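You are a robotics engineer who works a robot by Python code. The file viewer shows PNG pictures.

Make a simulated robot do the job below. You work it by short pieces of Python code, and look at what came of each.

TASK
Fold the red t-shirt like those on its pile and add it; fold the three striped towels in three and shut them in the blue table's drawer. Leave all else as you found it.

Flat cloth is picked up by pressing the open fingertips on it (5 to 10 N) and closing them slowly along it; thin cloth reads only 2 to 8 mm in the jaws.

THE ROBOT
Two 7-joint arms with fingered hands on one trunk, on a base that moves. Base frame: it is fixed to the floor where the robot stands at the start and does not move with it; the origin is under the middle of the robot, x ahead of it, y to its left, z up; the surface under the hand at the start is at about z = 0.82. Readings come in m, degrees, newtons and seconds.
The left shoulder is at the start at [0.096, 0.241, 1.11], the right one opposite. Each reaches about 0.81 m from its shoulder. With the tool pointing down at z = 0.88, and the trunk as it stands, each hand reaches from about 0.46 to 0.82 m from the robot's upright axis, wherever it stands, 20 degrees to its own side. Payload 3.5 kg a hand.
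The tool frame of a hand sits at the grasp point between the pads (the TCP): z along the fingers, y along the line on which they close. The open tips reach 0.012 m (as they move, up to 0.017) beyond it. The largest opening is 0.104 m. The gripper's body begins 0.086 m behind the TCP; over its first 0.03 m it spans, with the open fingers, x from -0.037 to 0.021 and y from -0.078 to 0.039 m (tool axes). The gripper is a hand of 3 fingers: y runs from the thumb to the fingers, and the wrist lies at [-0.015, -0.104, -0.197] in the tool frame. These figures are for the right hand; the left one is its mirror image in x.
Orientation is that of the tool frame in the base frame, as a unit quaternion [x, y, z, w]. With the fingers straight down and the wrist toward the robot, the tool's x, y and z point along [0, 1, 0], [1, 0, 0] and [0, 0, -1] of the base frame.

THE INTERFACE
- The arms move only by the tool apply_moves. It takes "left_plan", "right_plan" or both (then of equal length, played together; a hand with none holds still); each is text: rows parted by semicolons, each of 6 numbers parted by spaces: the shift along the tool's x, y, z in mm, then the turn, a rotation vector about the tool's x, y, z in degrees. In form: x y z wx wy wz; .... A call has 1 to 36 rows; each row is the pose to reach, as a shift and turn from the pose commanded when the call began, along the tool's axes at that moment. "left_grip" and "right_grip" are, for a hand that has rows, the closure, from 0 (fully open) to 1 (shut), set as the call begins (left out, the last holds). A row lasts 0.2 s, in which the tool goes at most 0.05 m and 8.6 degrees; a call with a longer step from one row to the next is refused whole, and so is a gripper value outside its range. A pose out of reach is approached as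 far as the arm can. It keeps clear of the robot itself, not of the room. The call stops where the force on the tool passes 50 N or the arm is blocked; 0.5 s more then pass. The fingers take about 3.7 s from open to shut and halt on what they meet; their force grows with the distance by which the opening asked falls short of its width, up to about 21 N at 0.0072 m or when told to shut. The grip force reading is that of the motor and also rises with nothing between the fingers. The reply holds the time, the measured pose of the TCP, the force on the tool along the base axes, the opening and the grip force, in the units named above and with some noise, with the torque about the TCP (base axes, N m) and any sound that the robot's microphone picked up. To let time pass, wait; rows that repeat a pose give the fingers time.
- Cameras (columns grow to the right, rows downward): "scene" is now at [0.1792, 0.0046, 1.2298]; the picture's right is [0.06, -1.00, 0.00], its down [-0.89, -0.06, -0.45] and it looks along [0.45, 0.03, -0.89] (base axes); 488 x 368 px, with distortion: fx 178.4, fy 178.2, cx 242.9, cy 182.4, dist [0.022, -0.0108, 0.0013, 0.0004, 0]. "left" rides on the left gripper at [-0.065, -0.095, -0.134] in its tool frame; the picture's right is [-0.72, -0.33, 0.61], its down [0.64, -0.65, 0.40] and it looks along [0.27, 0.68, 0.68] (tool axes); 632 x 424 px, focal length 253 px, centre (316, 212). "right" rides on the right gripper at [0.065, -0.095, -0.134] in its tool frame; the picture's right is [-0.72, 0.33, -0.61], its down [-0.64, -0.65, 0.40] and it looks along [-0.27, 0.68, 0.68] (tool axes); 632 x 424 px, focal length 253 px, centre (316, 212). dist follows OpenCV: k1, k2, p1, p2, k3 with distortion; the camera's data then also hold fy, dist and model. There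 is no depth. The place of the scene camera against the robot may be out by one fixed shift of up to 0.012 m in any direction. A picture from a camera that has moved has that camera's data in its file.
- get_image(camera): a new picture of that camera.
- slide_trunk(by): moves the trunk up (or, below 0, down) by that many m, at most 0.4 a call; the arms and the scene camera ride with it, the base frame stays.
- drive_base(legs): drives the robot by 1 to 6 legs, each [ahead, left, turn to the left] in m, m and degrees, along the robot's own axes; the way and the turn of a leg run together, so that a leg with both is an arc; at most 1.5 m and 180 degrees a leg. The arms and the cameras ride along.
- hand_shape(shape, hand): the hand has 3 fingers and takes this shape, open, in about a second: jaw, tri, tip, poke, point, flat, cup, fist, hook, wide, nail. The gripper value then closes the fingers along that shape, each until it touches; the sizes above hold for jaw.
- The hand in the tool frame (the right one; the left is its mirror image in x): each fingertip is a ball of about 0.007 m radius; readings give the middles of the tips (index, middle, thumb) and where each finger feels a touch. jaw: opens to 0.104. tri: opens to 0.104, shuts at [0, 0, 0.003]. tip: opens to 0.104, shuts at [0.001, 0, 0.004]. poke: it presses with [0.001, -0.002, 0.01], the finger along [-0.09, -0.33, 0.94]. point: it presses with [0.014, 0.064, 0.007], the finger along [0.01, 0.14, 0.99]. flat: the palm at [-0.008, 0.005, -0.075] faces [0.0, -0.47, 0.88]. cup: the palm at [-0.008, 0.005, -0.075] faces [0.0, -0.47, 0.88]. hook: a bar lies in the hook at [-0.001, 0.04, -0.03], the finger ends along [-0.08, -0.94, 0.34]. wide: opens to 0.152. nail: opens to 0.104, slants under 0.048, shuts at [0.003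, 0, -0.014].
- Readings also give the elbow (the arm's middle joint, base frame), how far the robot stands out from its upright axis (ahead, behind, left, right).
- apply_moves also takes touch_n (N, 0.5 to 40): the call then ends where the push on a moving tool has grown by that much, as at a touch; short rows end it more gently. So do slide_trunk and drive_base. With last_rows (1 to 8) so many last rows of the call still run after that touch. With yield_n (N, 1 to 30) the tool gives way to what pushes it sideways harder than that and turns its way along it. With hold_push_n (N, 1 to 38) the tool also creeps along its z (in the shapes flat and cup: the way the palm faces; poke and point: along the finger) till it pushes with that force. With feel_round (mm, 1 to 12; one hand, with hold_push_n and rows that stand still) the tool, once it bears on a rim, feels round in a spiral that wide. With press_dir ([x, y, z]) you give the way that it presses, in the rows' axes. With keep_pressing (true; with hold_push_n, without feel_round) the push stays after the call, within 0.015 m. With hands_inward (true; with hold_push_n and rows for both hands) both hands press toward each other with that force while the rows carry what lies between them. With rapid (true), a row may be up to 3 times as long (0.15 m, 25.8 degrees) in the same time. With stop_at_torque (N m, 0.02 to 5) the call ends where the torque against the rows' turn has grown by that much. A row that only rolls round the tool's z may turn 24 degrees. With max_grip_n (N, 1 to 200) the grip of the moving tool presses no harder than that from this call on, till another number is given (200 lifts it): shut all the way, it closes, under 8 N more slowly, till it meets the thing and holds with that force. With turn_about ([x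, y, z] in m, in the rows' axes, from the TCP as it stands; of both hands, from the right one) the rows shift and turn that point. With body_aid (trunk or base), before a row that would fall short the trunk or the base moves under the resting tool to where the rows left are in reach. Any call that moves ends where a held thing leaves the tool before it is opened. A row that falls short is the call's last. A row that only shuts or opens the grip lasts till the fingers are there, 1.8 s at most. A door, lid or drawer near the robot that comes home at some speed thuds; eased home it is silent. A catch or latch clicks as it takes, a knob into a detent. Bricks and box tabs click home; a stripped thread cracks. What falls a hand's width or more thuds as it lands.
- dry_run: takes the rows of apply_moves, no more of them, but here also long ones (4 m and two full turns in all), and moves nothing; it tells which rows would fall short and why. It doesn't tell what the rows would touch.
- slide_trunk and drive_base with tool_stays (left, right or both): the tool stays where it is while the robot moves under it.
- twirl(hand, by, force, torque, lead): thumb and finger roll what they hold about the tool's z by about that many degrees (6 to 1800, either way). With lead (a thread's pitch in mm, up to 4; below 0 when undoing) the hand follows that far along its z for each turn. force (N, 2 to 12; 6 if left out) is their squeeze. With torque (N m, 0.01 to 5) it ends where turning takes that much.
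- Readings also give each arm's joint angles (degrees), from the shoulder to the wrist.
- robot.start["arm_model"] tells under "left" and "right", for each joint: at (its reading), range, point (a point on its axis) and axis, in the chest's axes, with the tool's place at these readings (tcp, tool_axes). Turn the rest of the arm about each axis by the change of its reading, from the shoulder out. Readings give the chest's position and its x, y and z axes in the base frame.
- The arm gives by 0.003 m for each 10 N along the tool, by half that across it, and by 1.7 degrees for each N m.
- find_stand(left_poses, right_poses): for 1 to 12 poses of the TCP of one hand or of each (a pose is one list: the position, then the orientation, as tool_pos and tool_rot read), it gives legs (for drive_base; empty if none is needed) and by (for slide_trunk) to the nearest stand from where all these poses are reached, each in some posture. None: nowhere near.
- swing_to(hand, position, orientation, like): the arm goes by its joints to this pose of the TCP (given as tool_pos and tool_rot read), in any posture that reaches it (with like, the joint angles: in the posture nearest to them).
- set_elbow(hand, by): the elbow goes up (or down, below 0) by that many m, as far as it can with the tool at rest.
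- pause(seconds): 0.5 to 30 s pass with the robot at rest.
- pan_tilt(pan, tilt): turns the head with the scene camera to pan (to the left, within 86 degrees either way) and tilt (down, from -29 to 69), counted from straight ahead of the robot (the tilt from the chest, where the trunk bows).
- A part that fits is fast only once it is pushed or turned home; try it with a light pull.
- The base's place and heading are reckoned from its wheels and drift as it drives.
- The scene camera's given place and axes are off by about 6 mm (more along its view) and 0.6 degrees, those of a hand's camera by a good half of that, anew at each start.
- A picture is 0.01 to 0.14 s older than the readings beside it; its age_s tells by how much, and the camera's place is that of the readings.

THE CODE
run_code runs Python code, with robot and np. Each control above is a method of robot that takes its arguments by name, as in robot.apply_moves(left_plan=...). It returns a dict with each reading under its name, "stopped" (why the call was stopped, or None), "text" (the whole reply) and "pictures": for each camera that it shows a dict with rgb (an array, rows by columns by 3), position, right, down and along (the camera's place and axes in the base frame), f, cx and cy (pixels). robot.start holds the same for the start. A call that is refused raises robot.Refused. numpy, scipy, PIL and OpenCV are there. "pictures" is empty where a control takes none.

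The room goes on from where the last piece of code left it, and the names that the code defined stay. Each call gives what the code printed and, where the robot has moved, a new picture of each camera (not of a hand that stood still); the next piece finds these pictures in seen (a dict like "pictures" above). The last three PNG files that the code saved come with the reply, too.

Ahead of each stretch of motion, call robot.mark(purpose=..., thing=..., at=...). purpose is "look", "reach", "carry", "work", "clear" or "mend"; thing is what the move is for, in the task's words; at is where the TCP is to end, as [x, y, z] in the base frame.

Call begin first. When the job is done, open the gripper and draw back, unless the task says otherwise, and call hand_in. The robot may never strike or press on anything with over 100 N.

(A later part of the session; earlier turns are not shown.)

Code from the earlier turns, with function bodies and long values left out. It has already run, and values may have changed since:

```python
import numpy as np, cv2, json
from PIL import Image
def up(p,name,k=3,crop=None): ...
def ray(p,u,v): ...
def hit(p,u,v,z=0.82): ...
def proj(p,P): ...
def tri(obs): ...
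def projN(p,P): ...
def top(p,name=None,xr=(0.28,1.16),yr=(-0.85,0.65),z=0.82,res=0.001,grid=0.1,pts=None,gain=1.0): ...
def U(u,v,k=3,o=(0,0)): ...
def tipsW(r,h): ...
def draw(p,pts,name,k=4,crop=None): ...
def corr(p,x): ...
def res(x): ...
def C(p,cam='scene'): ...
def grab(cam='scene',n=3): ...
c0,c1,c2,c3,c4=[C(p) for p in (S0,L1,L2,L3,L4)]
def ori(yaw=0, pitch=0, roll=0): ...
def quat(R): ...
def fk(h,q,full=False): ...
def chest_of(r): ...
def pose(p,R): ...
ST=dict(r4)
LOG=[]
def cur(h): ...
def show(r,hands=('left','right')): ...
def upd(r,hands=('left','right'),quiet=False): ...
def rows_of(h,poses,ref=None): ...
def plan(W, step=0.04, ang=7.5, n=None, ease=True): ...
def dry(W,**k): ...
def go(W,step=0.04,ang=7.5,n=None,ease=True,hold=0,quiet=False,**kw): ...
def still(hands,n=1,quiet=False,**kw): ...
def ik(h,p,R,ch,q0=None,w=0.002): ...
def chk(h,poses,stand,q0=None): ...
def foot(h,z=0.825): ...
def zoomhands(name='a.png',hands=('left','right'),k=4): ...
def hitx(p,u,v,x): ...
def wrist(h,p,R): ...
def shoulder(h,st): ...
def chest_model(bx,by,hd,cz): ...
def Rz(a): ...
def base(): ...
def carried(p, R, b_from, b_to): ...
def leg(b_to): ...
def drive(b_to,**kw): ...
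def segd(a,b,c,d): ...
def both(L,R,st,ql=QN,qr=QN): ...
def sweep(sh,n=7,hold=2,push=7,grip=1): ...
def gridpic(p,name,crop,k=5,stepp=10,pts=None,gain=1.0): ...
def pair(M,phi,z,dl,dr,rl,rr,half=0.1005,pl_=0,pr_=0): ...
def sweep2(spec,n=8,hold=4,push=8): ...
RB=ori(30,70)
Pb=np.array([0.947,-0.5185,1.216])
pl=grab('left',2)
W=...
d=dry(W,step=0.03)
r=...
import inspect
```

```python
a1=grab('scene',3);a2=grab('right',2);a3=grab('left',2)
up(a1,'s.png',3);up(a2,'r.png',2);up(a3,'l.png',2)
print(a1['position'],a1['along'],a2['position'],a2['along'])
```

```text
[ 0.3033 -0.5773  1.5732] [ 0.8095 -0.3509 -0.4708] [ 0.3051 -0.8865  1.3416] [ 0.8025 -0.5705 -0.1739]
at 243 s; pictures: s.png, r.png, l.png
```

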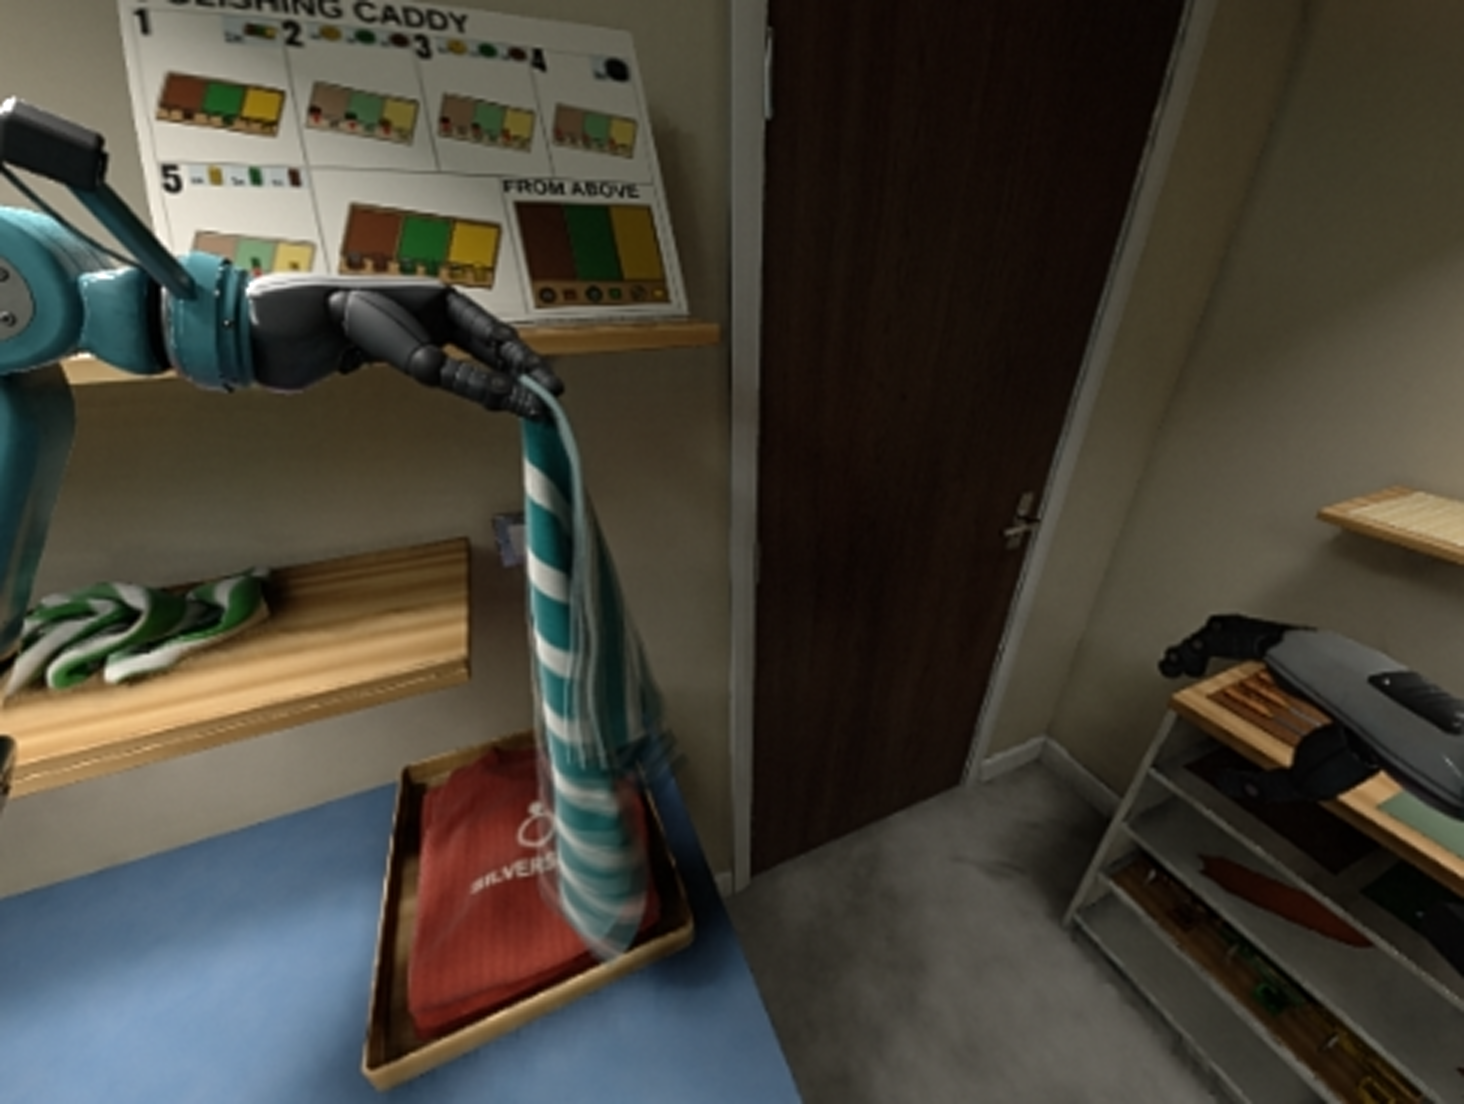

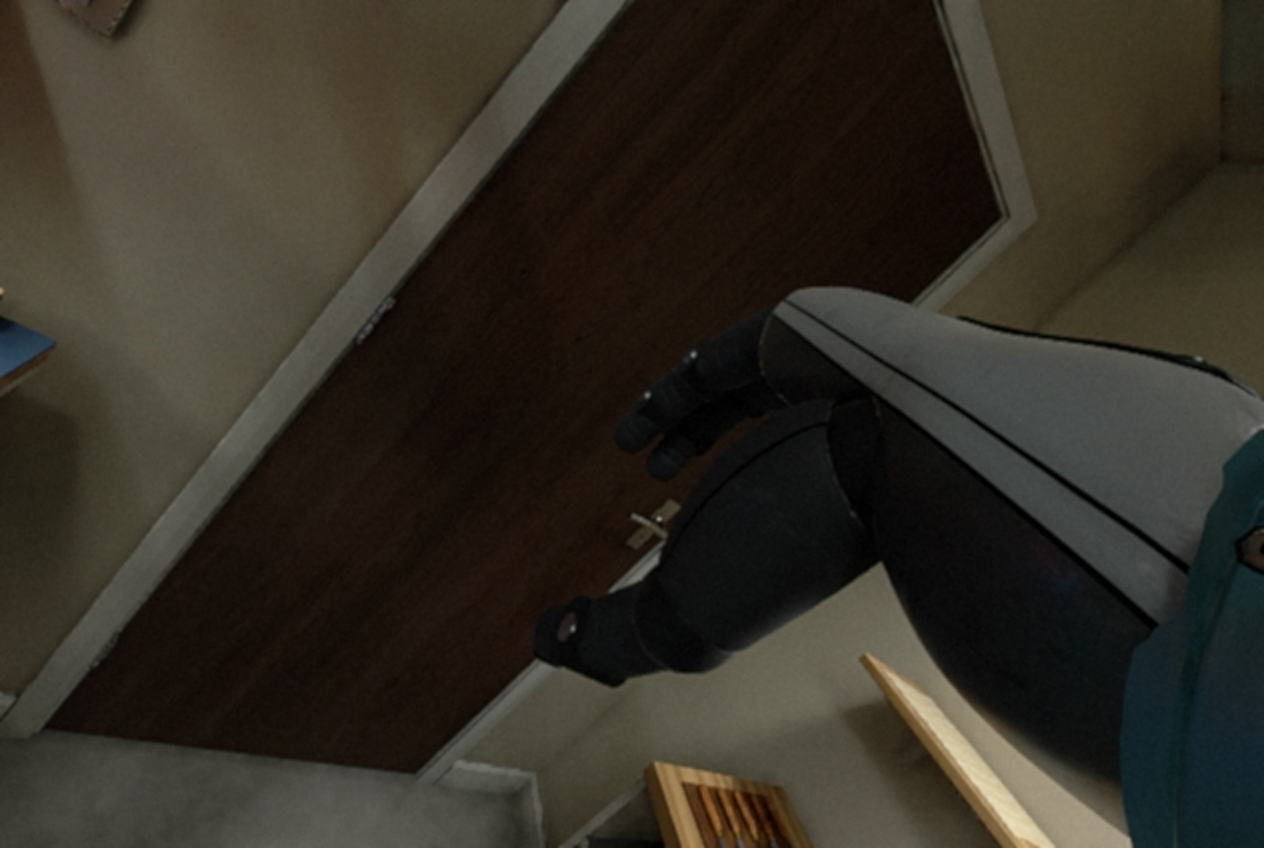

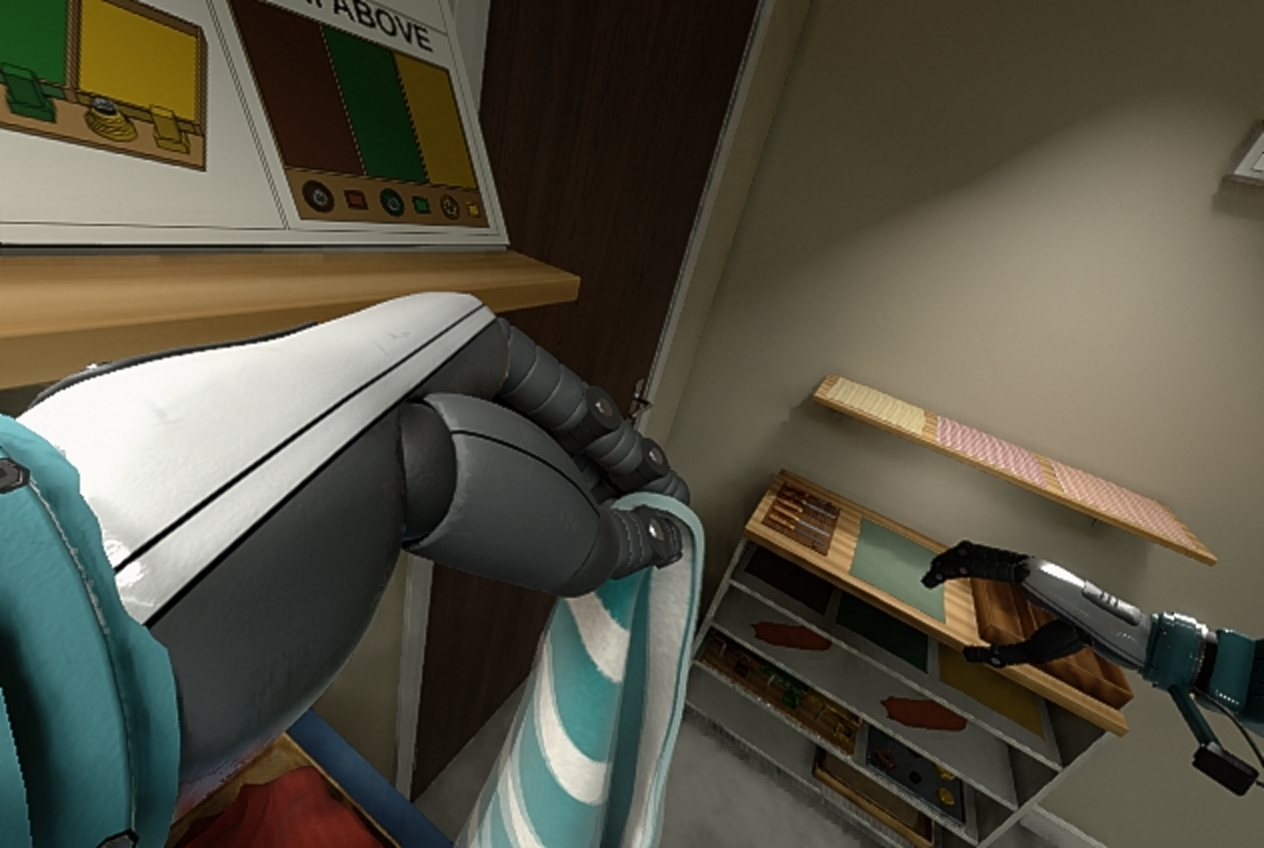

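```python
fr=[]
for i in range(10):
    r=robot.get_image(camera='scene');fr.append((r.get('time'),C(r['pictures']['scene'],'scene')))
print([t for t,_ in fr])
im=np.hstack([f['rgb'][110:340,150:250] for t,f in fr])
Image.fromarray(cv2.resize(im,None,fx=2,fy=2,interpolation=cv2.INTER_CUBIC)).save('seq.png')
```

```text
[None, None, None, None, None, None, None, None, None, None]
at 245 s; pictures: seq.png
```

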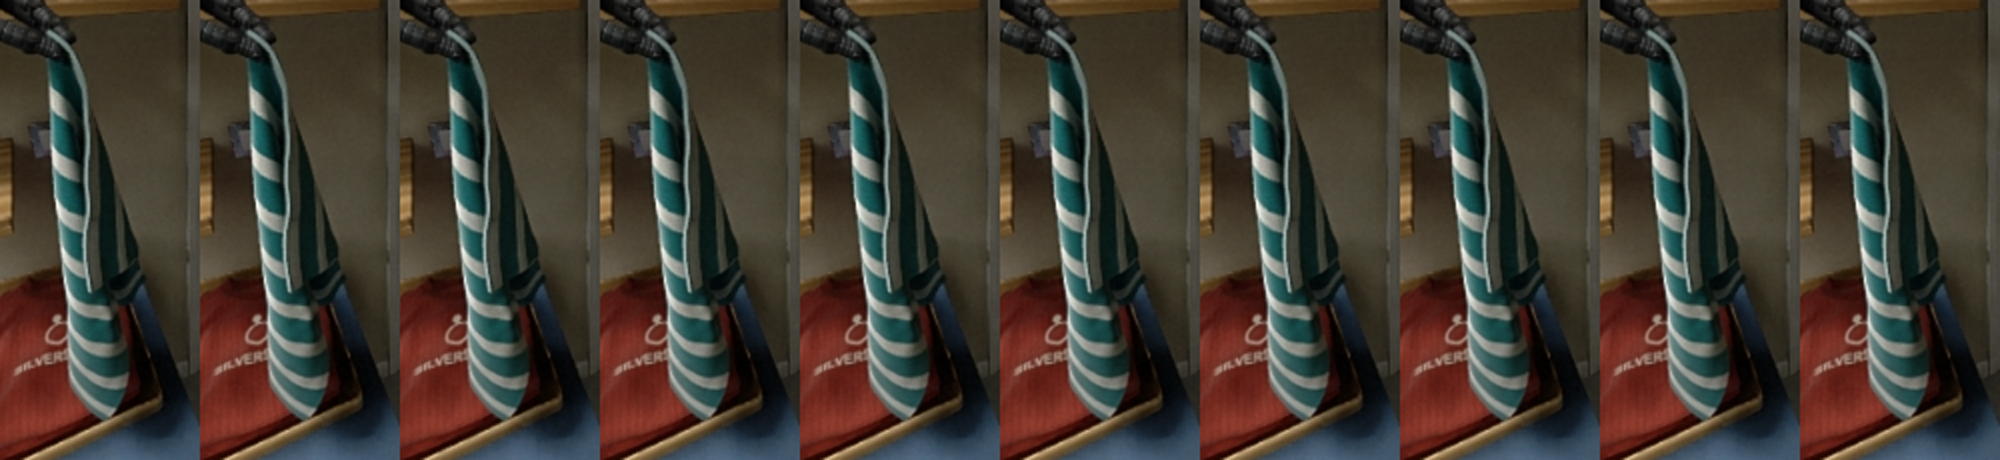

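```python
a1=grab('scene',4);a3=grab('left',2)
gridpic(a1,'s.png',(150,110,260,340),5,1.6);up(a3,'l.png',2)
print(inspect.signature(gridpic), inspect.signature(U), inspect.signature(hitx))
print(cur('left'))
```

```text
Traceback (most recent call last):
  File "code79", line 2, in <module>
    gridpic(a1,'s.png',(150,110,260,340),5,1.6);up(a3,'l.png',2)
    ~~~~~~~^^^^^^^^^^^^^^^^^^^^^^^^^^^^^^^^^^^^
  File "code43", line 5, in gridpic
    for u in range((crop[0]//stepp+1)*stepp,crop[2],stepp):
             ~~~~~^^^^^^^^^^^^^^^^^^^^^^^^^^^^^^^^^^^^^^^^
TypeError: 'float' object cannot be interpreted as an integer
at 245 s; pictures: none, as the robot has not moved
```

```python
gridpic(a1,'s.png',crop=(150,110,260,340),k=5,gain=1.6);up(a3,'l.png',2)
```

```text
at 245 s; pictures: s.png, l.png
```

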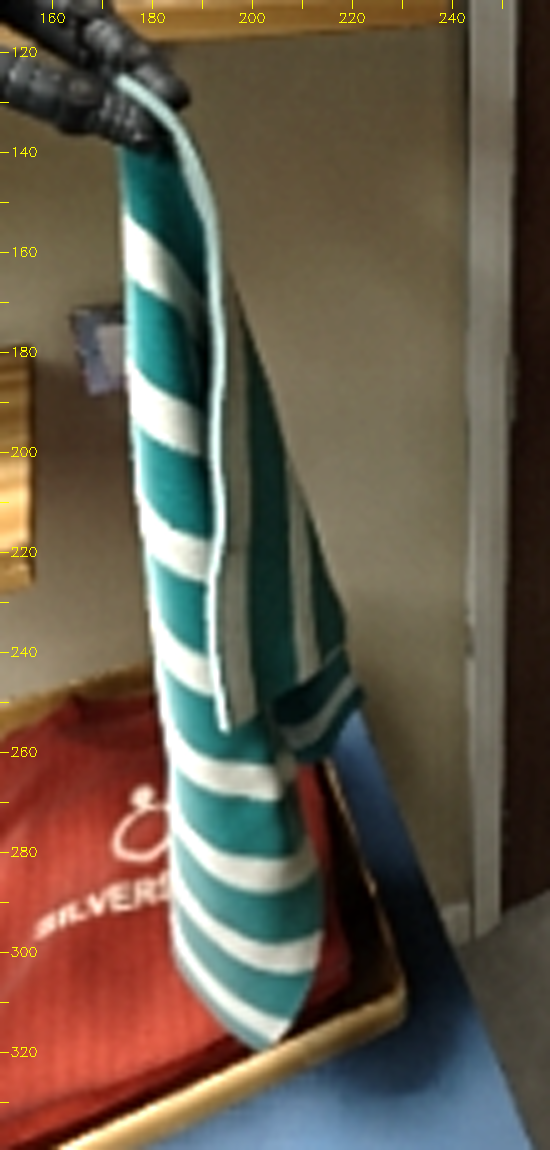

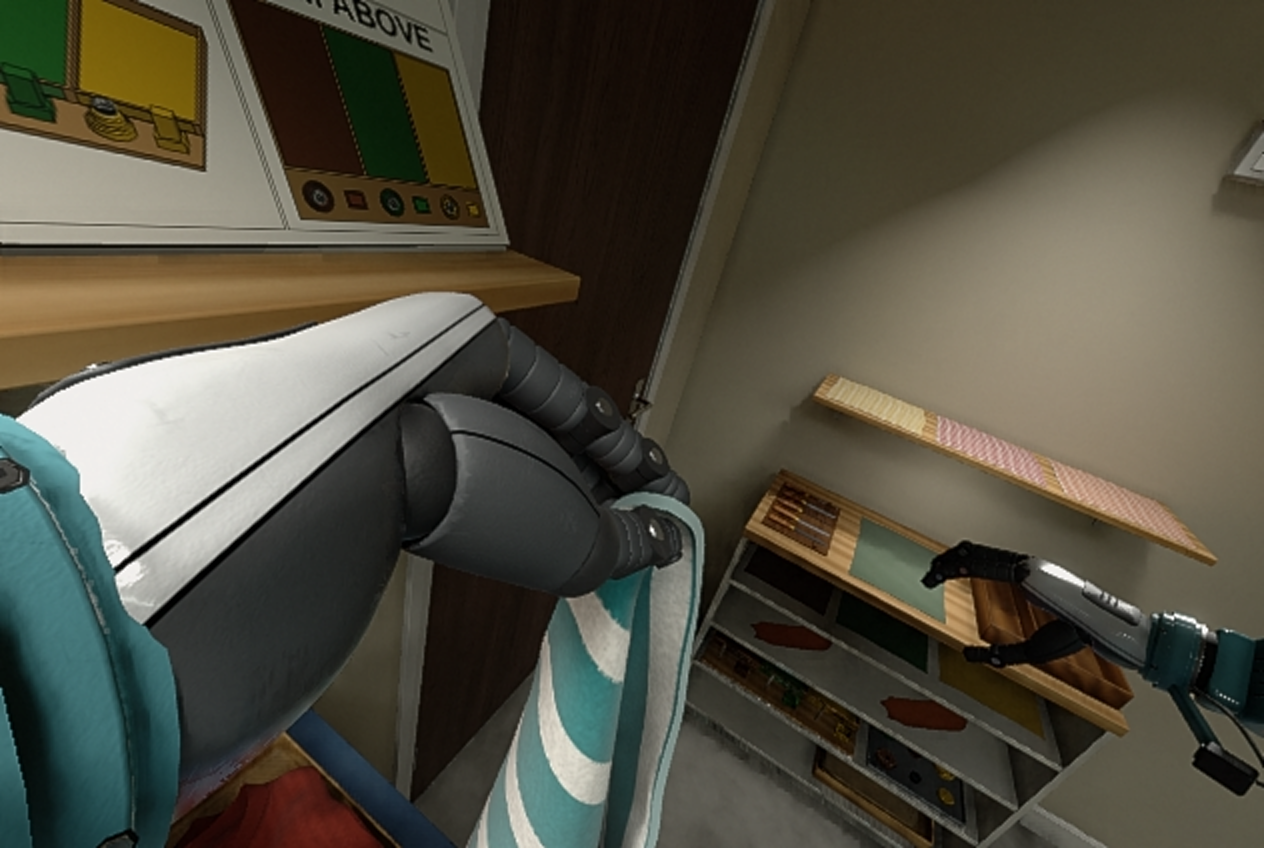

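```python
from scipy.optimize import least_squares
eS=[(173.5,125),(182,131),(188,141),(191.5,153),(193,170),(192.5,200),(193.5,218),(192,232),(195,255)]
eL=[U(*q,k=2) for q in [(612,505),(640,495),(675,502),(697,525),(697,570),(690,640),(678,720),(662,790),(650,846)]]
def dens(L,n=400):
    L=np.array(L,float);t=np.r_[0,np.cumsum(np.linalg.norm(np.diff(L,axis=0),axis=1))];tt=np.linspace(0,t[-1],n)
    return np.c_[np.interp(tt,t,L[:,0]),np.interp(tt,t,L[:,1])]
dL=dens(eL)
for u,v in eS:
    o,d=ray(a1,u,v);ts=np.arange(0.28,0.6,0.001)
    e=[np.min(np.linalg.norm(dL-proj(a3,o+d*t),axis=1)) for t in ts];i=np.argmin(e)
    print((u,v),np.round(o+d*ts[i],3),'err %.1f'%e[i],np.round(proj(a3,o+d*ts[i])*2))
for x in (0.61,0.63,0.65,0.67): print(x,hitx(a1,195,255,x),hitx(a1,203,320,x))
```

```text
(173.5, 125) [ 0.662 -0.596  1.513] err 0.2 [640. 495.]
(182, 131) [ 0.643 -0.607  1.505] err 0.3 [696. 526.]
(188, 141) [ 0.639 -0.614  1.487] err 0.4 [697. 560.]
(191.5, 153) [ 0.635 -0.617  1.465] err 0.3 [693. 604.]
(193, 170) [ 0.627 -0.614  1.434] err 0.1 [684. 673.]
(192.5, 200) [ 0.614 -0.603  1.377] err 0.2 [660. 796.]
(193.5, 218) [ 0.608 -0.599  1.338] err 7.6 [644. 860.]
(192, 232) [ 0.606 -0.591  1.305] err 36.9 [622. 914.]
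(195, 255) [ 0.602 -0.589  1.241] err 71.6 [596. 978.]
0.61 [ 0.61   -0.5888  1.2319] [ 0.61   -0.5777  0.9593]
0.63 [ 0.63   -0.5896  1.2096] [ 0.63   -0.5777  0.9193]
0.65 [ 0.65   -0.5903  1.1873] [ 0.65   -0.5778  0.8792]
0.67 [ 0.67   -0.5911  1.1651] [ 0.67   -0.5778  0.8392]
at 245 s; pictures: none, as the robot has not moved
```

```python
for z in (1.24,1.23,1.22):
    c0=hit(a1,195,255,1.24);c1=hit(a1,212,243,z);d=c1-c0;print(np.round(c0,3),np.round(c1,3),np.linalg.norm(d).round(3),np.degrees(np.arctan2(d[1],d[0])).round())
L_=[(k,v) for k,v in list(globals().items()) if isinstance(v,dict) and 'rgb' in v and 'along' in v]
for k,v in L_: print(k,v['rgb'].shape[1],np.round(v['position'],2),np.round(v['along'],2),end=' | ')
```

```text
[ 0.603 -0.589  1.24 ] [ 0.621 -0.632  1.24 ] 0.048 -67.0
[ 0.603 -0.589  1.24 ] [ 0.631 -0.634  1.23 ] 0.054 -58.0
[ 0.603 -0.589  1.24 ] [ 0.64  -0.636  1.22 ] 0.064 -52.0
p 488 [ 0.3  -0.58  1.57] [ 0.81 -0.35 -0.47] | L1 488 [ 0.18 -0.07  1.27] [ 0.58 -0.58 -0.57] | L2 488 [ 0.22 -0.    1.3 ] [ 0.94 -0.   -0.34] | L3 488 [0.16 0.09 1.29] [ 0.45  0.79 -0.42] | L4 488 [ 0.11 -0.02  1.54] [ 0.68 -0.18 -0.71] | S0 488 [0.18 0.   1.23] [ 0.45  0.03 -0.89] | R1 632 [ 0.44 -0.13  1.33] [ 0.68 -0.27 -0.68] | Lf1 632 [0.43 0.15 1.26] [ 0.68  0.27 -0.68] | c2 488 [0.23 0.01 1.3 ] [ 0.94 -0.   -0.34] | c3 488 [0.17 0.1  1.29] [ 0.45  0.79 -0.42] | c4 488 [ 0.12 -0.02  1.54] [ 0.68 -0.18 -0.71] | H5 488 [ 0.12 -0.02  1.54] [ 0.68 -0.18 -0.71] | R2 632 [ 0.42 -0.22  1.28] [ 0.68 -0.28 -0.68] | pl 632 [ 0.84 -0.65  1.18] [0.62 0.67 0.4 ] | pr 632 [ 0.73 -0.64  1.07] [ 0.93 -0.04 -0.38] | TW_L 632 [ 0.6  -0.27  1.34] [ 0.69  0.26 -0.68] | TW_L2 632 [ 0.62 -0.46  1.29] [ 0.63  0.37 -0.68] | TS1 488 [ 0.32 -0.43  1.57] [ 0.85  0.23 -0.47] | TR1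 632 [ 0.51 -0.67  1.34] [ 0.98  0.06 -0.18] | TL1 632 [ 0.5  -0.19  1.35] [ 0.97  0.02 -0.25] | a1 488 [ 0.3  -0.58  1.57] [ 0.81 -0.35 -0.47] | a2 632 [ 0.31 -0.89  1.34] [ 0.8  -0.57 -0.17] | a3 632 [ 0.62 -0.47  1.6 ] [ 0.33 -0.83 -0.45] |
at 245 s; pictures: none, as the robot has not moved
```

```python
up(c3,'a.png',3);up(c4,'b.png',3);top(c4,'c.png',xr=(0.0,1.16),yr=(-0.85,0.95),res=0.0015)
```

```text
at 245 s; pictures: a.png, b.png, c.png
```

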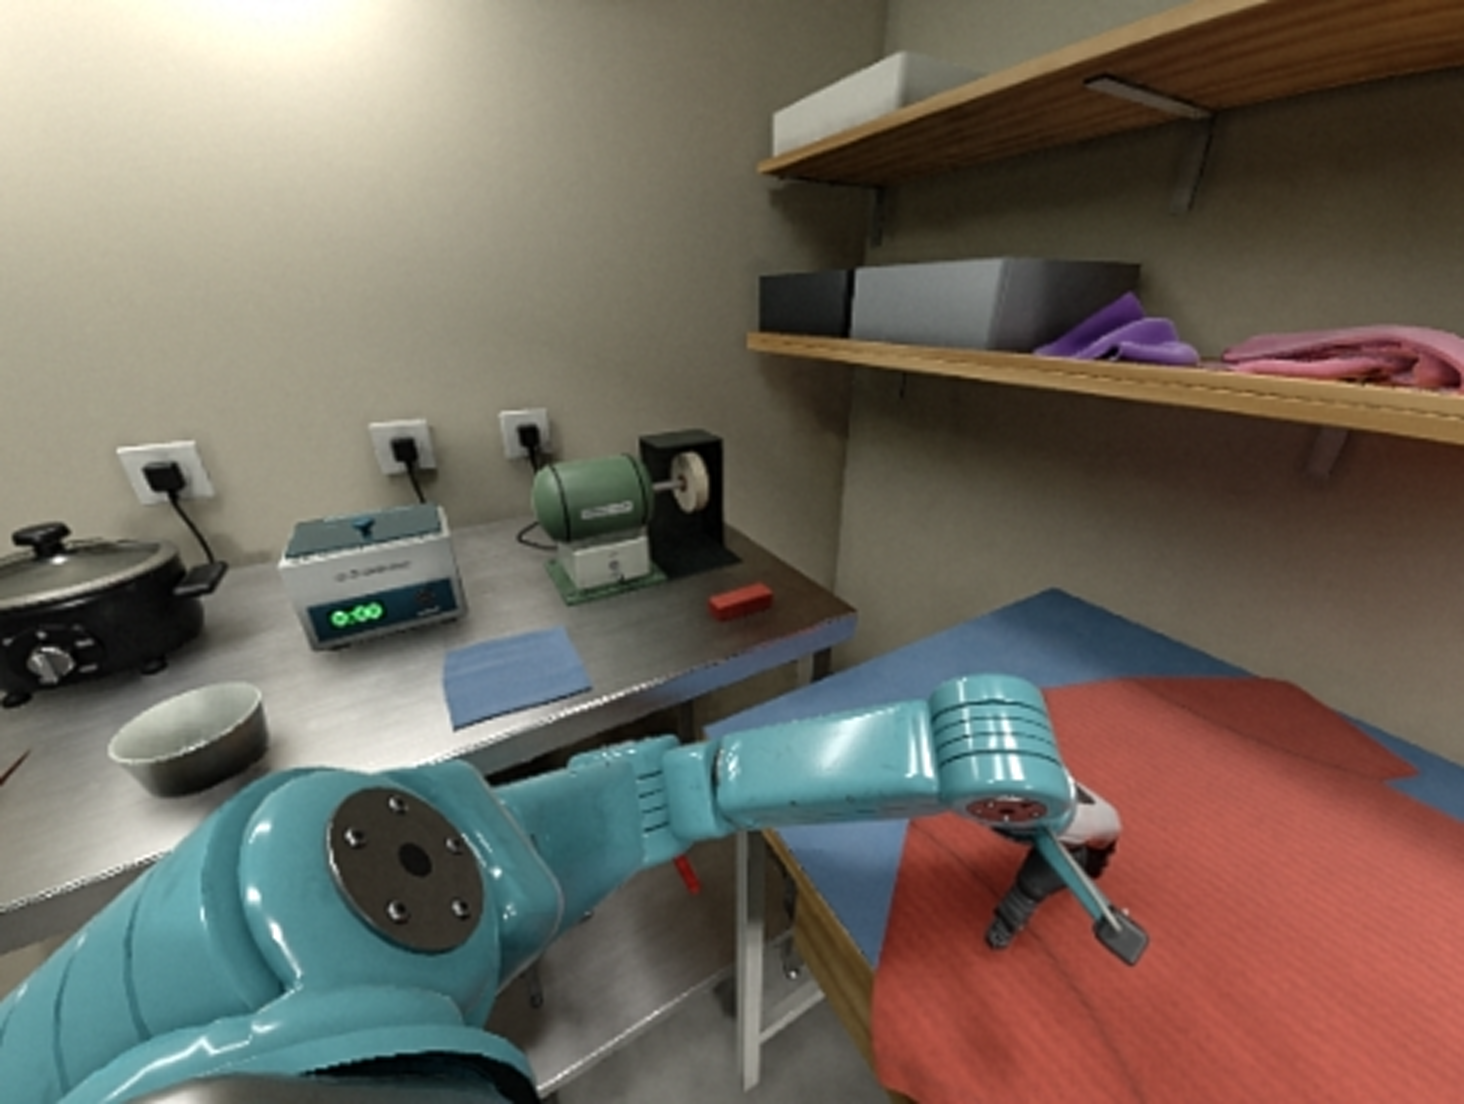

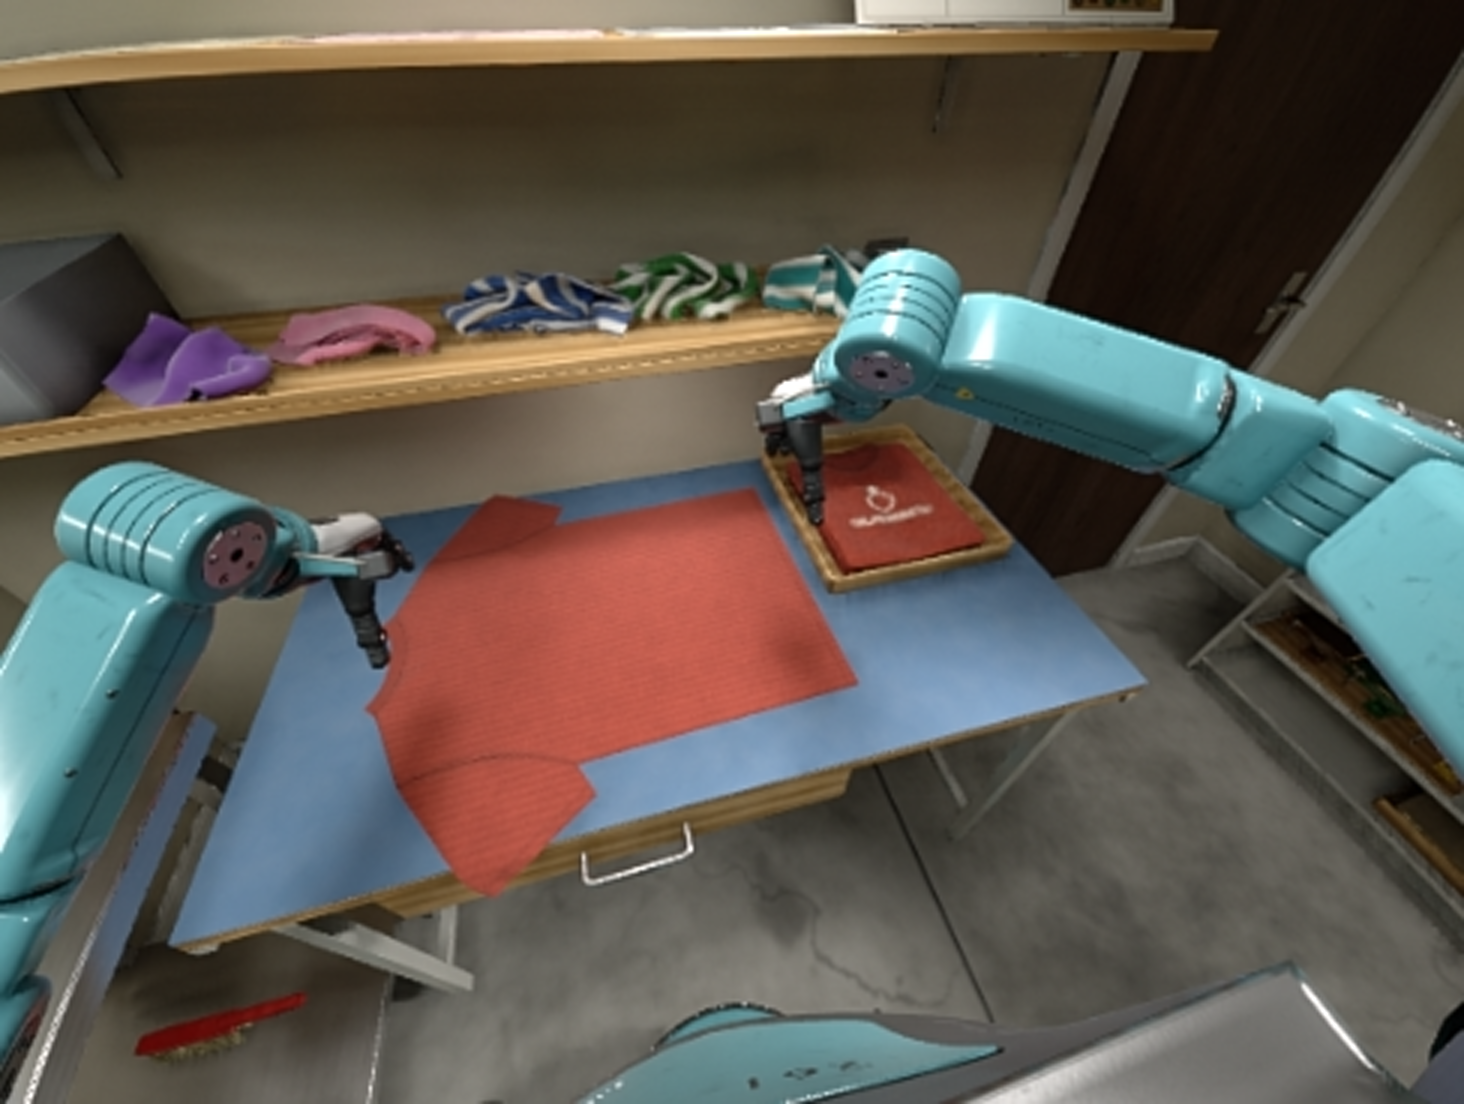

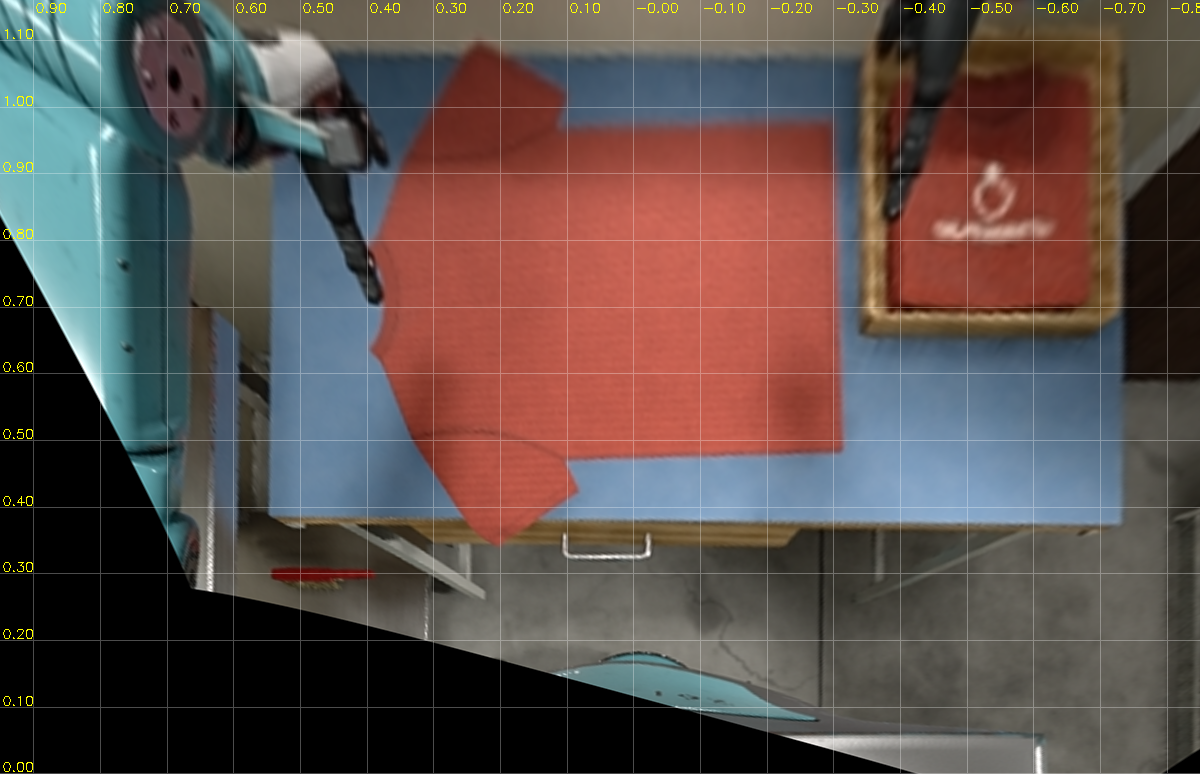

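```python
yl=0.365
def PP(x,z,yl,half=0.14,pitch=0,rl=-50,rr=50,yw=0):
    return (np.array([x,yl+half,z]),ori(yw,pitch,rl)),(np.array([x,yl-half,z]),ori(-yw,pitch,rr))
for st in [(0.03,0.30,0,1.22),(0.0,0.30,0,1.18)]:
    ql,qr=both((np.array([0.56,0.365,1.37]),ori(55,10,-60)),(np.array([0.55,0.312,1.12]),ori(-55,0,85)),st,ST['left_joint angles'],ST['right_joint angles'])
    for x,z,pt,r in [(0.65,1.36,20,60),(0.755,1.33,20,60),(0.6,1.18,10,55),(0.42,1.0,0,50),(0.50,0.95,-10,50),(0.57,0.86,-15,45),(0.72,0.835,3,0),(0.57,0.98,3,20),(0.41,0.86,3,20)]:
        ql,qr=both(*PP(x,z,yl,pitch=pt,rl=-r,rr=r),st,ql,qr)
    print()
```

```text
(0.03, 0.3, 0, 1.22) L 0.0 [ 116   21  -65  112   40 -113  137] [0.37 0.63 1.32] R 0.0 [ 27  -4 -49 121 -49 -75 127] [0.22 0.1  0.94] gap 0.256
(0.03, 0.3, 0, 1.22) L 0.0 [ 84  33 -16  78  80 -71  37] [0.35 0.7  1.18] R 0.0 [ 81   7  -6  85  51 -80  44] [0.39 0.03 1.16] gap 0.280
(0.03, 0.3, 0, 1.22) L 0.0 [ 98  20 -18  32  81 -66   7] [0.38 0.63 1.25] R 0.0 [ 91   3  -4  47  55 -64  20] [0.4  0.04 1.21] gap 0.280
(0.03, 0.3, 0, 1.22) L 0.0 [ 52  38  -7 102  75 -72  43] [0.28 0.72 1.07] R 0.0 [ 53   8  -5 108  46 -85  47] [0.33 0.02 1.03] gap 0.280
(0.03, 0.3, 0, 1.22) L 0.0 [ -2  32  17 136  70 -74  38] [0.08 0.71 0.96] R 1.1 [  7  12  -7 142  40 -83  47] [0.12 0.   0.92] gap 0.280
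(0.03, 0.3, 0, 1.22) L 0.0 [ 16  30   3 112  66 -77  37] [0.16 0.69 0.96] R 0.0 [ 19  10  -8 118  42 -82  44] [0.19 0.01 0.93] gap 0.280
(0.03, 0.3, 0, 1.22) L 0.0 [ 29  24  -7  84  60 -73  24] [0.23 0.66 0.97] R 0.0 [ 29   8 -12  88  41 -73  33] [0.23 0.02 0.95] gap 0.280
(0.03, 0.3, 0, 1.22) L 0.0 [ 55  11 -31  53  17 -55  20] [0.33 0.59 1.04] R 0.0 [ 61  -5 -35  40   5 -54  32] [0.35 0.1  1.06] gap 0.280
(0.03, 0.3, 0, 1.22) L 0.0 [ 35  29 -14 113  39 -85  34] [0.25 0.68 1.  ] R 0.0 [ 39  10 -24 111  19 -91  40] [0.28 0.02 0.98] gap 0.280
(0.03, 0.3, 0, 1.22) L 0.0 [ -9  30  -5 135  27 -67  32] [0.05 0.69 0.96] R 0.0 [  4  19 -33 133   2 -76  47] [ 0.1  -0.03  0.93] gap 0.280

(0.0, 0.3, 0, 1.18) L 0.0 [ 115   16  -56  101   33 -113  124] [0.35 0.6  1.28] R 0.0 [ 36  -7 -45 119 -44 -78 123] [0.23 0.11 0.92] gap 0.256
(0.0, 0.3, 0, 1.18) L 0.0 [ 94  26 -12  64  74 -77  32] [0.35 0.66 1.19] R 0.0 [ 91   3  -2  72  48 -81  38] [0.38 0.05 1.17] gap 0.280
(0.0, 0.3, 0, 1.18) L 14.1 [113  15 -14  11  76 -62  -1] [0.35 0.61 1.28] R 3.5 [113   1   3  12  54 -56   5] [0.36 0.05 1.28] gap 0.280
(0.0, 0.3, 0, 1.18) L 89.1 [108  18 -14   4  74 -93  -8] [0.35 0.63 1.25] R 103.6 [110   3   0   4  55 -86   1] [0.36 0.04 1.26] gap 0.280
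(0.0, 0.3, 0, 1.18) L 189.3 [  80   22   -3    4   73 -112  -26] [0.35 0.65 1.12] R 207.9 [  84    3    0    4   61 -103  -14] [0.37 0.05 1.13] gap 0.280
(0.0, 0.3, 0, 1.18) L 125.2 [ 81  19  -4   4  65 -99 -17] [0.35 0.64 1.12] R 140.3 [ 83   2  -4   4  58 -91  -6] [0.37 0.05 1.12] gap 0.280
(0.0, 0.3, 0, 1.18) L 66.6 [ 76  15  -6   4  61 -80 -15] [0.35 0.62 1.09] R 77.7 [ 78   1  -7   4  55 -72  -4] [0.37 0.06 1.1 ] gap 0.280
(0.0, 0.3, 0, 1.18) L 0.0 [ 62   8 -25  48  15 -58  15] [0.33 0.57 1.02] R 0.0 [ 69  -7 -34  33   8 -54  29] [0.34 0.11 1.05] gap 0.280
(0.0, 0.3, 0, 1.18) L 0.0 [ 44  21  -8 108  35 -94  28] [0.26 0.64 0.96] R 0.0 [ 48   8 -23 107  21 -95  39] [0.29 0.03 0.96] gap 0.280
(0.0, 0.3, 0, 1.18) L 0.0 [  0  21   1 137  30 -81  25] [0.06 0.65 0.89] R 0.0 [ 13  17 -31 135   7 -85  46] [ 0.12 -0.02  0.89] gap 0.280
at 245 s; pictures: none, as the robot has not moved
```

```python
for nm,(u,v),z in [('bowl base front',(185,797),0.85),('bowl rim L',(110,760),0.90),('bowl rim R',(262,700),0.90),('bowl rim front',(190,755),0.90),('cleaner FL',(312,655),0.85),('cleaner FR',(465,620),0.85),('motor F',(570,605),0.85),('edge',(0,915),0.85),('edge',(855,612),0.85),('cloth',(452,730),0.85),('cooker',(15,710),0.85),('cooker',(155,672),0.85)]:
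    print(nm,np.round(hit(c3,*U(u,v,3),z),3))
# elbow heights actually chosen by the arm in earlier table work
for r in LOG[::6]:
    if 'left_elbow' in r: print(round(r['time']),r['chest position'],r['left_tool_pos'],r['left_elbow'],'|',r['right_tool_pos'],r['right_elbow'])
```

```text
bowl base front [-0.104  0.694  0.85 ]
bowl rim L [-0.146  0.718  0.9  ]
bowl rim R [-0.037  0.749  0.9  ]
bowl rim front [-0.082  0.687  0.9  ]
cleaner FL [-0.021  0.912  0.85 ]
cleaner FR [0.168 0.9   0.85 ]
motor F [0.315 0.863 0.85 ]
edge [-0.205  0.62   0.85 ]
edge [0.688 0.618 0.85 ]
cloth [0.129 0.66  0.85 ]
cooker [-0.319  0.962  0.85 ]
cooker [-0.194  0.973  0.85 ]
15 [0.0094, -0.0, 1.3942] [0.5237, 0.2165, 1.127] [0.215, 0.369, 1.192] | [0.5122, -0.287, 1.1497] [0.192, -0.434, 1.227]
29 [0.0526, 0.0002, 1.1796] [0.4206, 0.1604, 0.8314] [0.142, 0.336, 0.897] | [0.5142, -0.2852, 0.8324] [0.167, -0.429, 0.959]
40 [0.0537, -0.0, 1.1799] [0.7753, 0.18, 0.9297] [0.356, 0.259, 1.068] | [0.731, -0.2792, 0.9196] [0.345, -0.32, 1.068]
54 [0.2715, -0.0086, 1.18] [1.0358, 0.2507, 0.8298] [0.6081, 0.226, 1.068] | [0.9514, -0.2583, 0.8306] [0.513, -0.321, 1.029]
71 [0.2726, -0.0086, 1.1797] [0.6545, 0.2435, 0.8619] [0.418, 0.509, 1.116] | [0.7249, -0.262, 0.8478] [0.354, -0.439, 0.96]
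84 [0.1903, 0.2706, 1.1813] [0.832, 0.3381, 0.8395] [0.519, 0.553, 1.044] | [0.6041, 0.3427, 0.8402] [0.425, 0.037, 1.019]
104 [0.2115, -0.3442, 1.1802] [0.8276, -0.2501, 0.8752] [0.546, -0.151, 1.056] | [0.6119, -0.251, 0.8751] [0.387, -0.682, 0.969]
118 [0.2113, -0.3441, 1.1808] [0.8391, -0.2653, 0.8436] [0.532, -0.058, 1.033] | [0.6115, -0.2666, 0.8438] [0.456, -0.571, 1.033]
149 [0.2113, -0.3442, 1.1808] [0.824, -0.2623, 0.8446] [0.524, -0.046, 1.024] | [0.6197, -0.2656, 0.8464] [0.46, -0.569, 1.04]
168 [0.2113, -0.344, 1.181] [0.8213, -0.2576, 0.8947] [0.532, -0.036, 1.042] | [0.6302, -0.2603, 0.8925] [0.461, -0.564, 1.044]
187 [0.2113, -0.3441, 1.1811] [0.8329, -0.2582, 0.895] [0.535, -0.044, 1.045] | [0.6521, -0.2606, 0.8922] [0.469, -0.563, 1.062]
205 [0.2432, -0.468, 1.1806] [0.9338, -0.404, 0.887] [0.548, -0.293, 1.102] | [0.934, -0.5892, 0.8869] [0.551, -0.752, 1.089]
222 [0.199, -0.4681, 1.4012] [0.6606, -0.1697, 1.2787] [0.266, 0.071, 1.387] | [0.6752, -0.6806, 1.2828] [0.33, -0.974, 1.306]
at 245 s; pictures: none, as the robot has not moved
```

```python
yl=0.37
for st in [(0.06,0.30,0,1.26),(0.04,0.30,0,1.25)]:
    ql,qr=both((np.array([0.60,0.40,1.37]),ori(50,10,-60)),(np.array([0.59,0.345,1.12]),ori(-55,0,85)),st,ST['left_joint angles'],ST['right_joint angles'])
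    for x,z,pt,r in [(0.65,1.36,20,60),(0.755,1.33,20,60),(0.6,1.18,10,55),(0.43,1.0,-5,45),(0.50,0.95,-10,45),(0.57,0.86,-15,45),(0.72,0.835,3,0),(0.57,0.98,3,20),(0.41,0.86,3,20)]:
        ql,qr=both(*PP(x,z,yl,pitch=pt,rl=-r,rr=r),st,ql,qr)
    print()
```

```text
(0.06, 0.3, 0, 1.26) L 0.0 [  90   21  -44  119   22 -113  116] [0.41 0.63 1.25] R 0.0 [ 29  -4 -54 109 -53 -72 139] [0.25 0.1  0.99] gap 0.256
(0.06, 0.3, 0, 1.26) L 0.0 [ 71  25   1  89  69 -82  36] [0.38 0.67 1.17] R 0.0 [ 71  13 -11  96  54 -76  50] [ 0.4  -0.    1.16] gap 0.280
(0.06, 0.3, 0, 1.26) L 0.0 [ 82  18  -2  53  68 -72  13] [0.4  0.64 1.22] R 0.0 [ 79   8 -12  64  58 -63  28] [0.41 0.02 1.2 ] gap 0.280
(0.06, 0.3, 0, 1.26) L 0.0 [ 41  23   9 108  66 -84  35] [0.3  0.66 1.05] R 0.0 [ 44  15 -11 115  49 -77  51] [ 0.32 -0.01  1.04] gap 0.280
(0.06, 0.3, 0, 1.26) L 0.0 [ -1  20  19 135  62 -88  31] [0.11 0.65 0.98] R 0.0 [  6  22 -16 140  35 -79  56] [ 0.15 -0.04  0.97] gap 0.280
(0.06, 0.3, 0, 1.26) L 0.0 [ 10  19  10 114  56 -85  26] [0.17 0.64 0.98] R 0.0 [ 15  19 -17 119  40 -74  49] [ 0.19 -0.03  0.98] gap 0.280
(0.06, 0.3, 0, 1.26) L 0.0 [ 22  16   4  83  53 -76  14] [0.23 0.63 0.99] R 0.0 [ 24  13 -19  88  45 -63  36] [ 0.24 -0.    0.99] gap 0.280
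(0.06, 0.3, 0, 1.26) L 0.0 [ 46   8 -19  55   9 -53  14] [0.33 0.57 1.04] R 0.0 [ 55  -3 -41  42   5 -51  38] [0.36 0.09 1.08] gap 0.280
(0.06, 0.3, 0, 1.26) L 0.0 [ 24  19  -3 116  31 -86  23] [0.23 0.64 0.99] R 0.0 [ 34  16 -31 114  19 -85  47] [ 0.28 -0.01  1.01] gap 0.280
(0.06, 0.3, 0, 1.26) L 0.0 [-19  17   3 132  28 -63  15] [0.02 0.63 0.98] R 0.0 [  0  25 -39 130  -3 -68  56] [ 0.11 -0.05  0.98] gap 0.280

(0.04, 0.3, 0, 1.25) L 0.0 [  90   19  -42  114   20 -110  112] [0.39 0.62 1.24] R 0.0 [ 32  -5 -51 107 -50 -71 138] [0.24 0.11 0.99] gap 0.256
(0.04, 0.3, 0, 1.25) L 0.0 [ 75  23   1  82  68 -82  33] [0.37 0.66 1.17] R 0.0 [ 75  11 -10  90  54 -76  46] [0.39 0.01 1.16] gap 0.280
(0.04, 0.3, 0, 1.25) L 0.0 [ 89  17  -2  41  67 -71   8] [0.39 0.63 1.24] R 0.0 [ 84   5  -9  54  58 -62  23] [0.4  0.04 1.21] gap 0.280
(0.04, 0.3, 0, 1.25) L 0.0 [ 45  22   8 103  65 -85  34] [0.3  0.66 1.05] R 0.0 [ 47  12 -10 110  48 -79  48] [0.31 0.   1.04] gap 0.280
(0.04, 0.3, 0, 1.25) L 0.0 [  4  20  18 132  61 -90  32] [0.12 0.65 0.97] R 0.0 [ 10  18 -15 138  37 -83  54] [ 0.15 -0.03  0.96] gap 0.280
(0.04, 0.3, 0, 1.25) L 0.0 [ 15  19   9 111  56 -87  27] [0.17 0.64 0.97] R 0.0 [ 19  16 -16 116  40 -77  47] [ 0.19 -0.01  0.97] gap 0.280
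(0.04, 0.3, 0, 1.25) L 0.0 [ 26  16   3  80  52 -77  14] [0.23 0.62 0.99] R 0.0 [ 28  11 -17  85  44 -65  34] [0.23 0.01 0.98] gap 0.280
(0.04, 0.3, 0, 1.25) L 0.0 [ 51   7 -20  48  10 -51  13] [0.33 0.57 1.05] R 0.0 [ 61  -6 -41  32   7 -47  36] [0.35 0.11 1.09] gap 0.280
(0.04, 0.3, 0, 1.25) L 0.0 [ 28  19  -5 112  32 -87  23] [0.23 0.64 0.99] R 0.0 [ 37  15 -31 110  20 -85  46] [ 0.27 -0.    1.01] gap 0.280
(0.04, 0.3, 0, 1.25) L 0.0 [-14  18   2 131  28 -66  17] [0.03 0.63 0.97] R 0.0 [  4  24 -38 129   0 -70  54] [ 0.11 -0.05  0.96] gap 0.280

at 245 s; pictures: none, as the robot has not moved
```

```python
robot.mark(purpose='carry',thing='teal striped towel',at=[0.58,0.40,1.36])
drive([0.05,0.30,0])
W={'left':[(np.array([0.58,0.40,1.50]),ori(52,3,-57))],'right':[(np.array([0.46,0.26,1.25]),ori(-55,0,85))]}
dry(W)
```

```text
t=250.3 stopped: None base [0.0373, 0.3103, 1.1] chest [0.0463, 0.305, 1.4005]
  left [0.4498, 0.5515, 1.4996] z [ 0.12 -0.86 -0.5 ] y [0.98 0.03 0.18] F [-0.6, -0.6, 5.3] w 0.0 gf 20.7 q [55.0, 58.5, -1.9, 115.0, 96.5, -74.5, 62.2] elb [0.2, 0.806, 1.329]
  right [0.5257, 0.1001, 1.2839] z [ 0.53  0.2  -0.82] y [0.77 0.29 0.57] F [-1.3, 1.3, 1.2] w 0.0635 gf 0.1 q [41.3, 65.1, -35.8, 134.3, 32.2, -52.7, 48.8] elb [0.186, -0.199, 1.306]
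14 rows; every row is in reach
left fingertips at the last pose, as now bent (base frame): [[0.59, 0.399, 1.505], [0.581, 0.406, 1.489], [0.577, 0.395, 1.496]]
right fingertips at the last pose, as now bent (base frame): [[0.485, 0.232, 1.256], [0.484, 0.231, 1.239], [0.44, 0.294, 1.25]]
at 251 s; pictures: scene, right, left
```

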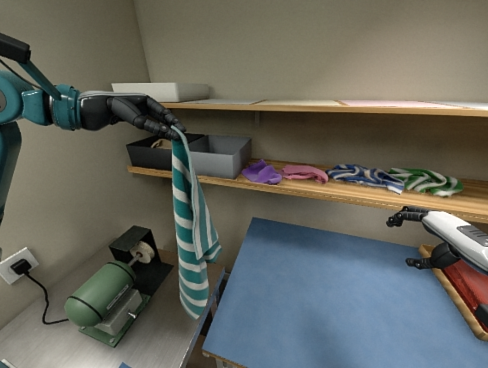

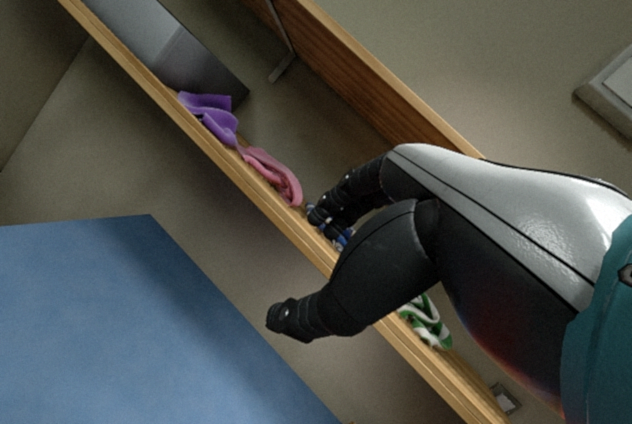

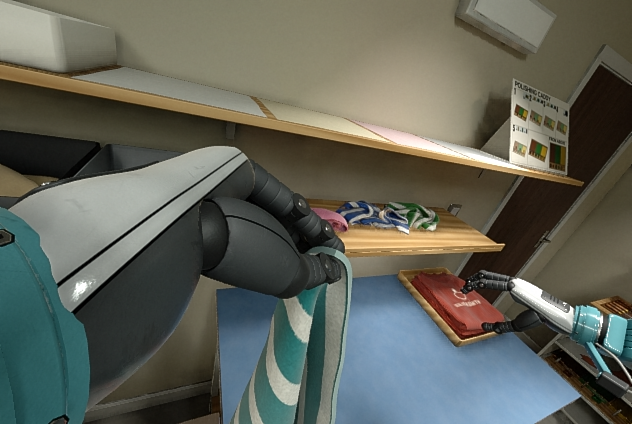

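```python
SH_S1=grab('scene',4);SH_L1=grab('left',3);SH_R1=grab('right',3)
robot.mark(purpose='reach',thing="teal towel's second corner",at=[0.46,0.26,1.11])
go(W,ang=6.5)
upd(robot.slide_trunk(by=-0.14))
upd(robot.pan_tilt(pan=3,tilt=42),quiet=True)
```

```text
t=261.6 stopped: None base [0.0372, 0.3103, 1.1] chest [0.0461, 0.3054, 1.4001]
  left [0.5793, 0.4006, 1.5002] z [ 0.68 -0.49 -0.54] y [0.61 0.79 0.05] F [-0.8, -1.1, 3.7] w 0.0 gf 20.9 q [90.7, 20.7, -50.4, 108.1, 29.8, -108.3, 122.8] elb [0.349, 0.638, 1.415]
  right [0.4595, 0.261, 1.2499] z [ 0.82  0.57 -0.09] y [ 0.58 -0.82  0.  ] F [-2.0, 3.8, 3.4] w 0.0635 gf 0.0 q [8.8, 13.1, -52.9, 134.4, -55.0, -74.0, 136.5] elb [0.1281, 0.021, 1.105]
   ["left joints allow a turn about the tool's z of: [100.0, -60.0]", "right joints allow a turn about the tool's z of: [10.0, -360.0]"]
t=264.1 stopped: None base [0.0372, 0.3103, 1.1] chest [0.0684, 0.3057, 1.2607]
  left [0.5791, 0.4001, 1.3613] z [ 0.68 -0.49 -0.54] y [0.61 0.79 0.05] F [-0.4, -1.0, 3.3] w 0.0 gf 20.8 q [90.4, 17.2, -44.2, 112.6, 25.2, -115.2, 118.9] elb [0.377, 0.623, 1.256]
  right [0.4698, 0.2606, 1.0886] z [ 0.81  0.57 -0.13] y [ 0.58 -0.82 -0.03] F [-2.3, 3.3, 2.3] w 0.0635 gf 0.1 q [8.8, 13.0, -53.0, 135.0, -55.3, -74.2, 136.1] elb [0.131, 0.021, 0.962]
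   ['the right hand was carried 0.01 m aside']
at 266 s; pictures: scene, right, left
```

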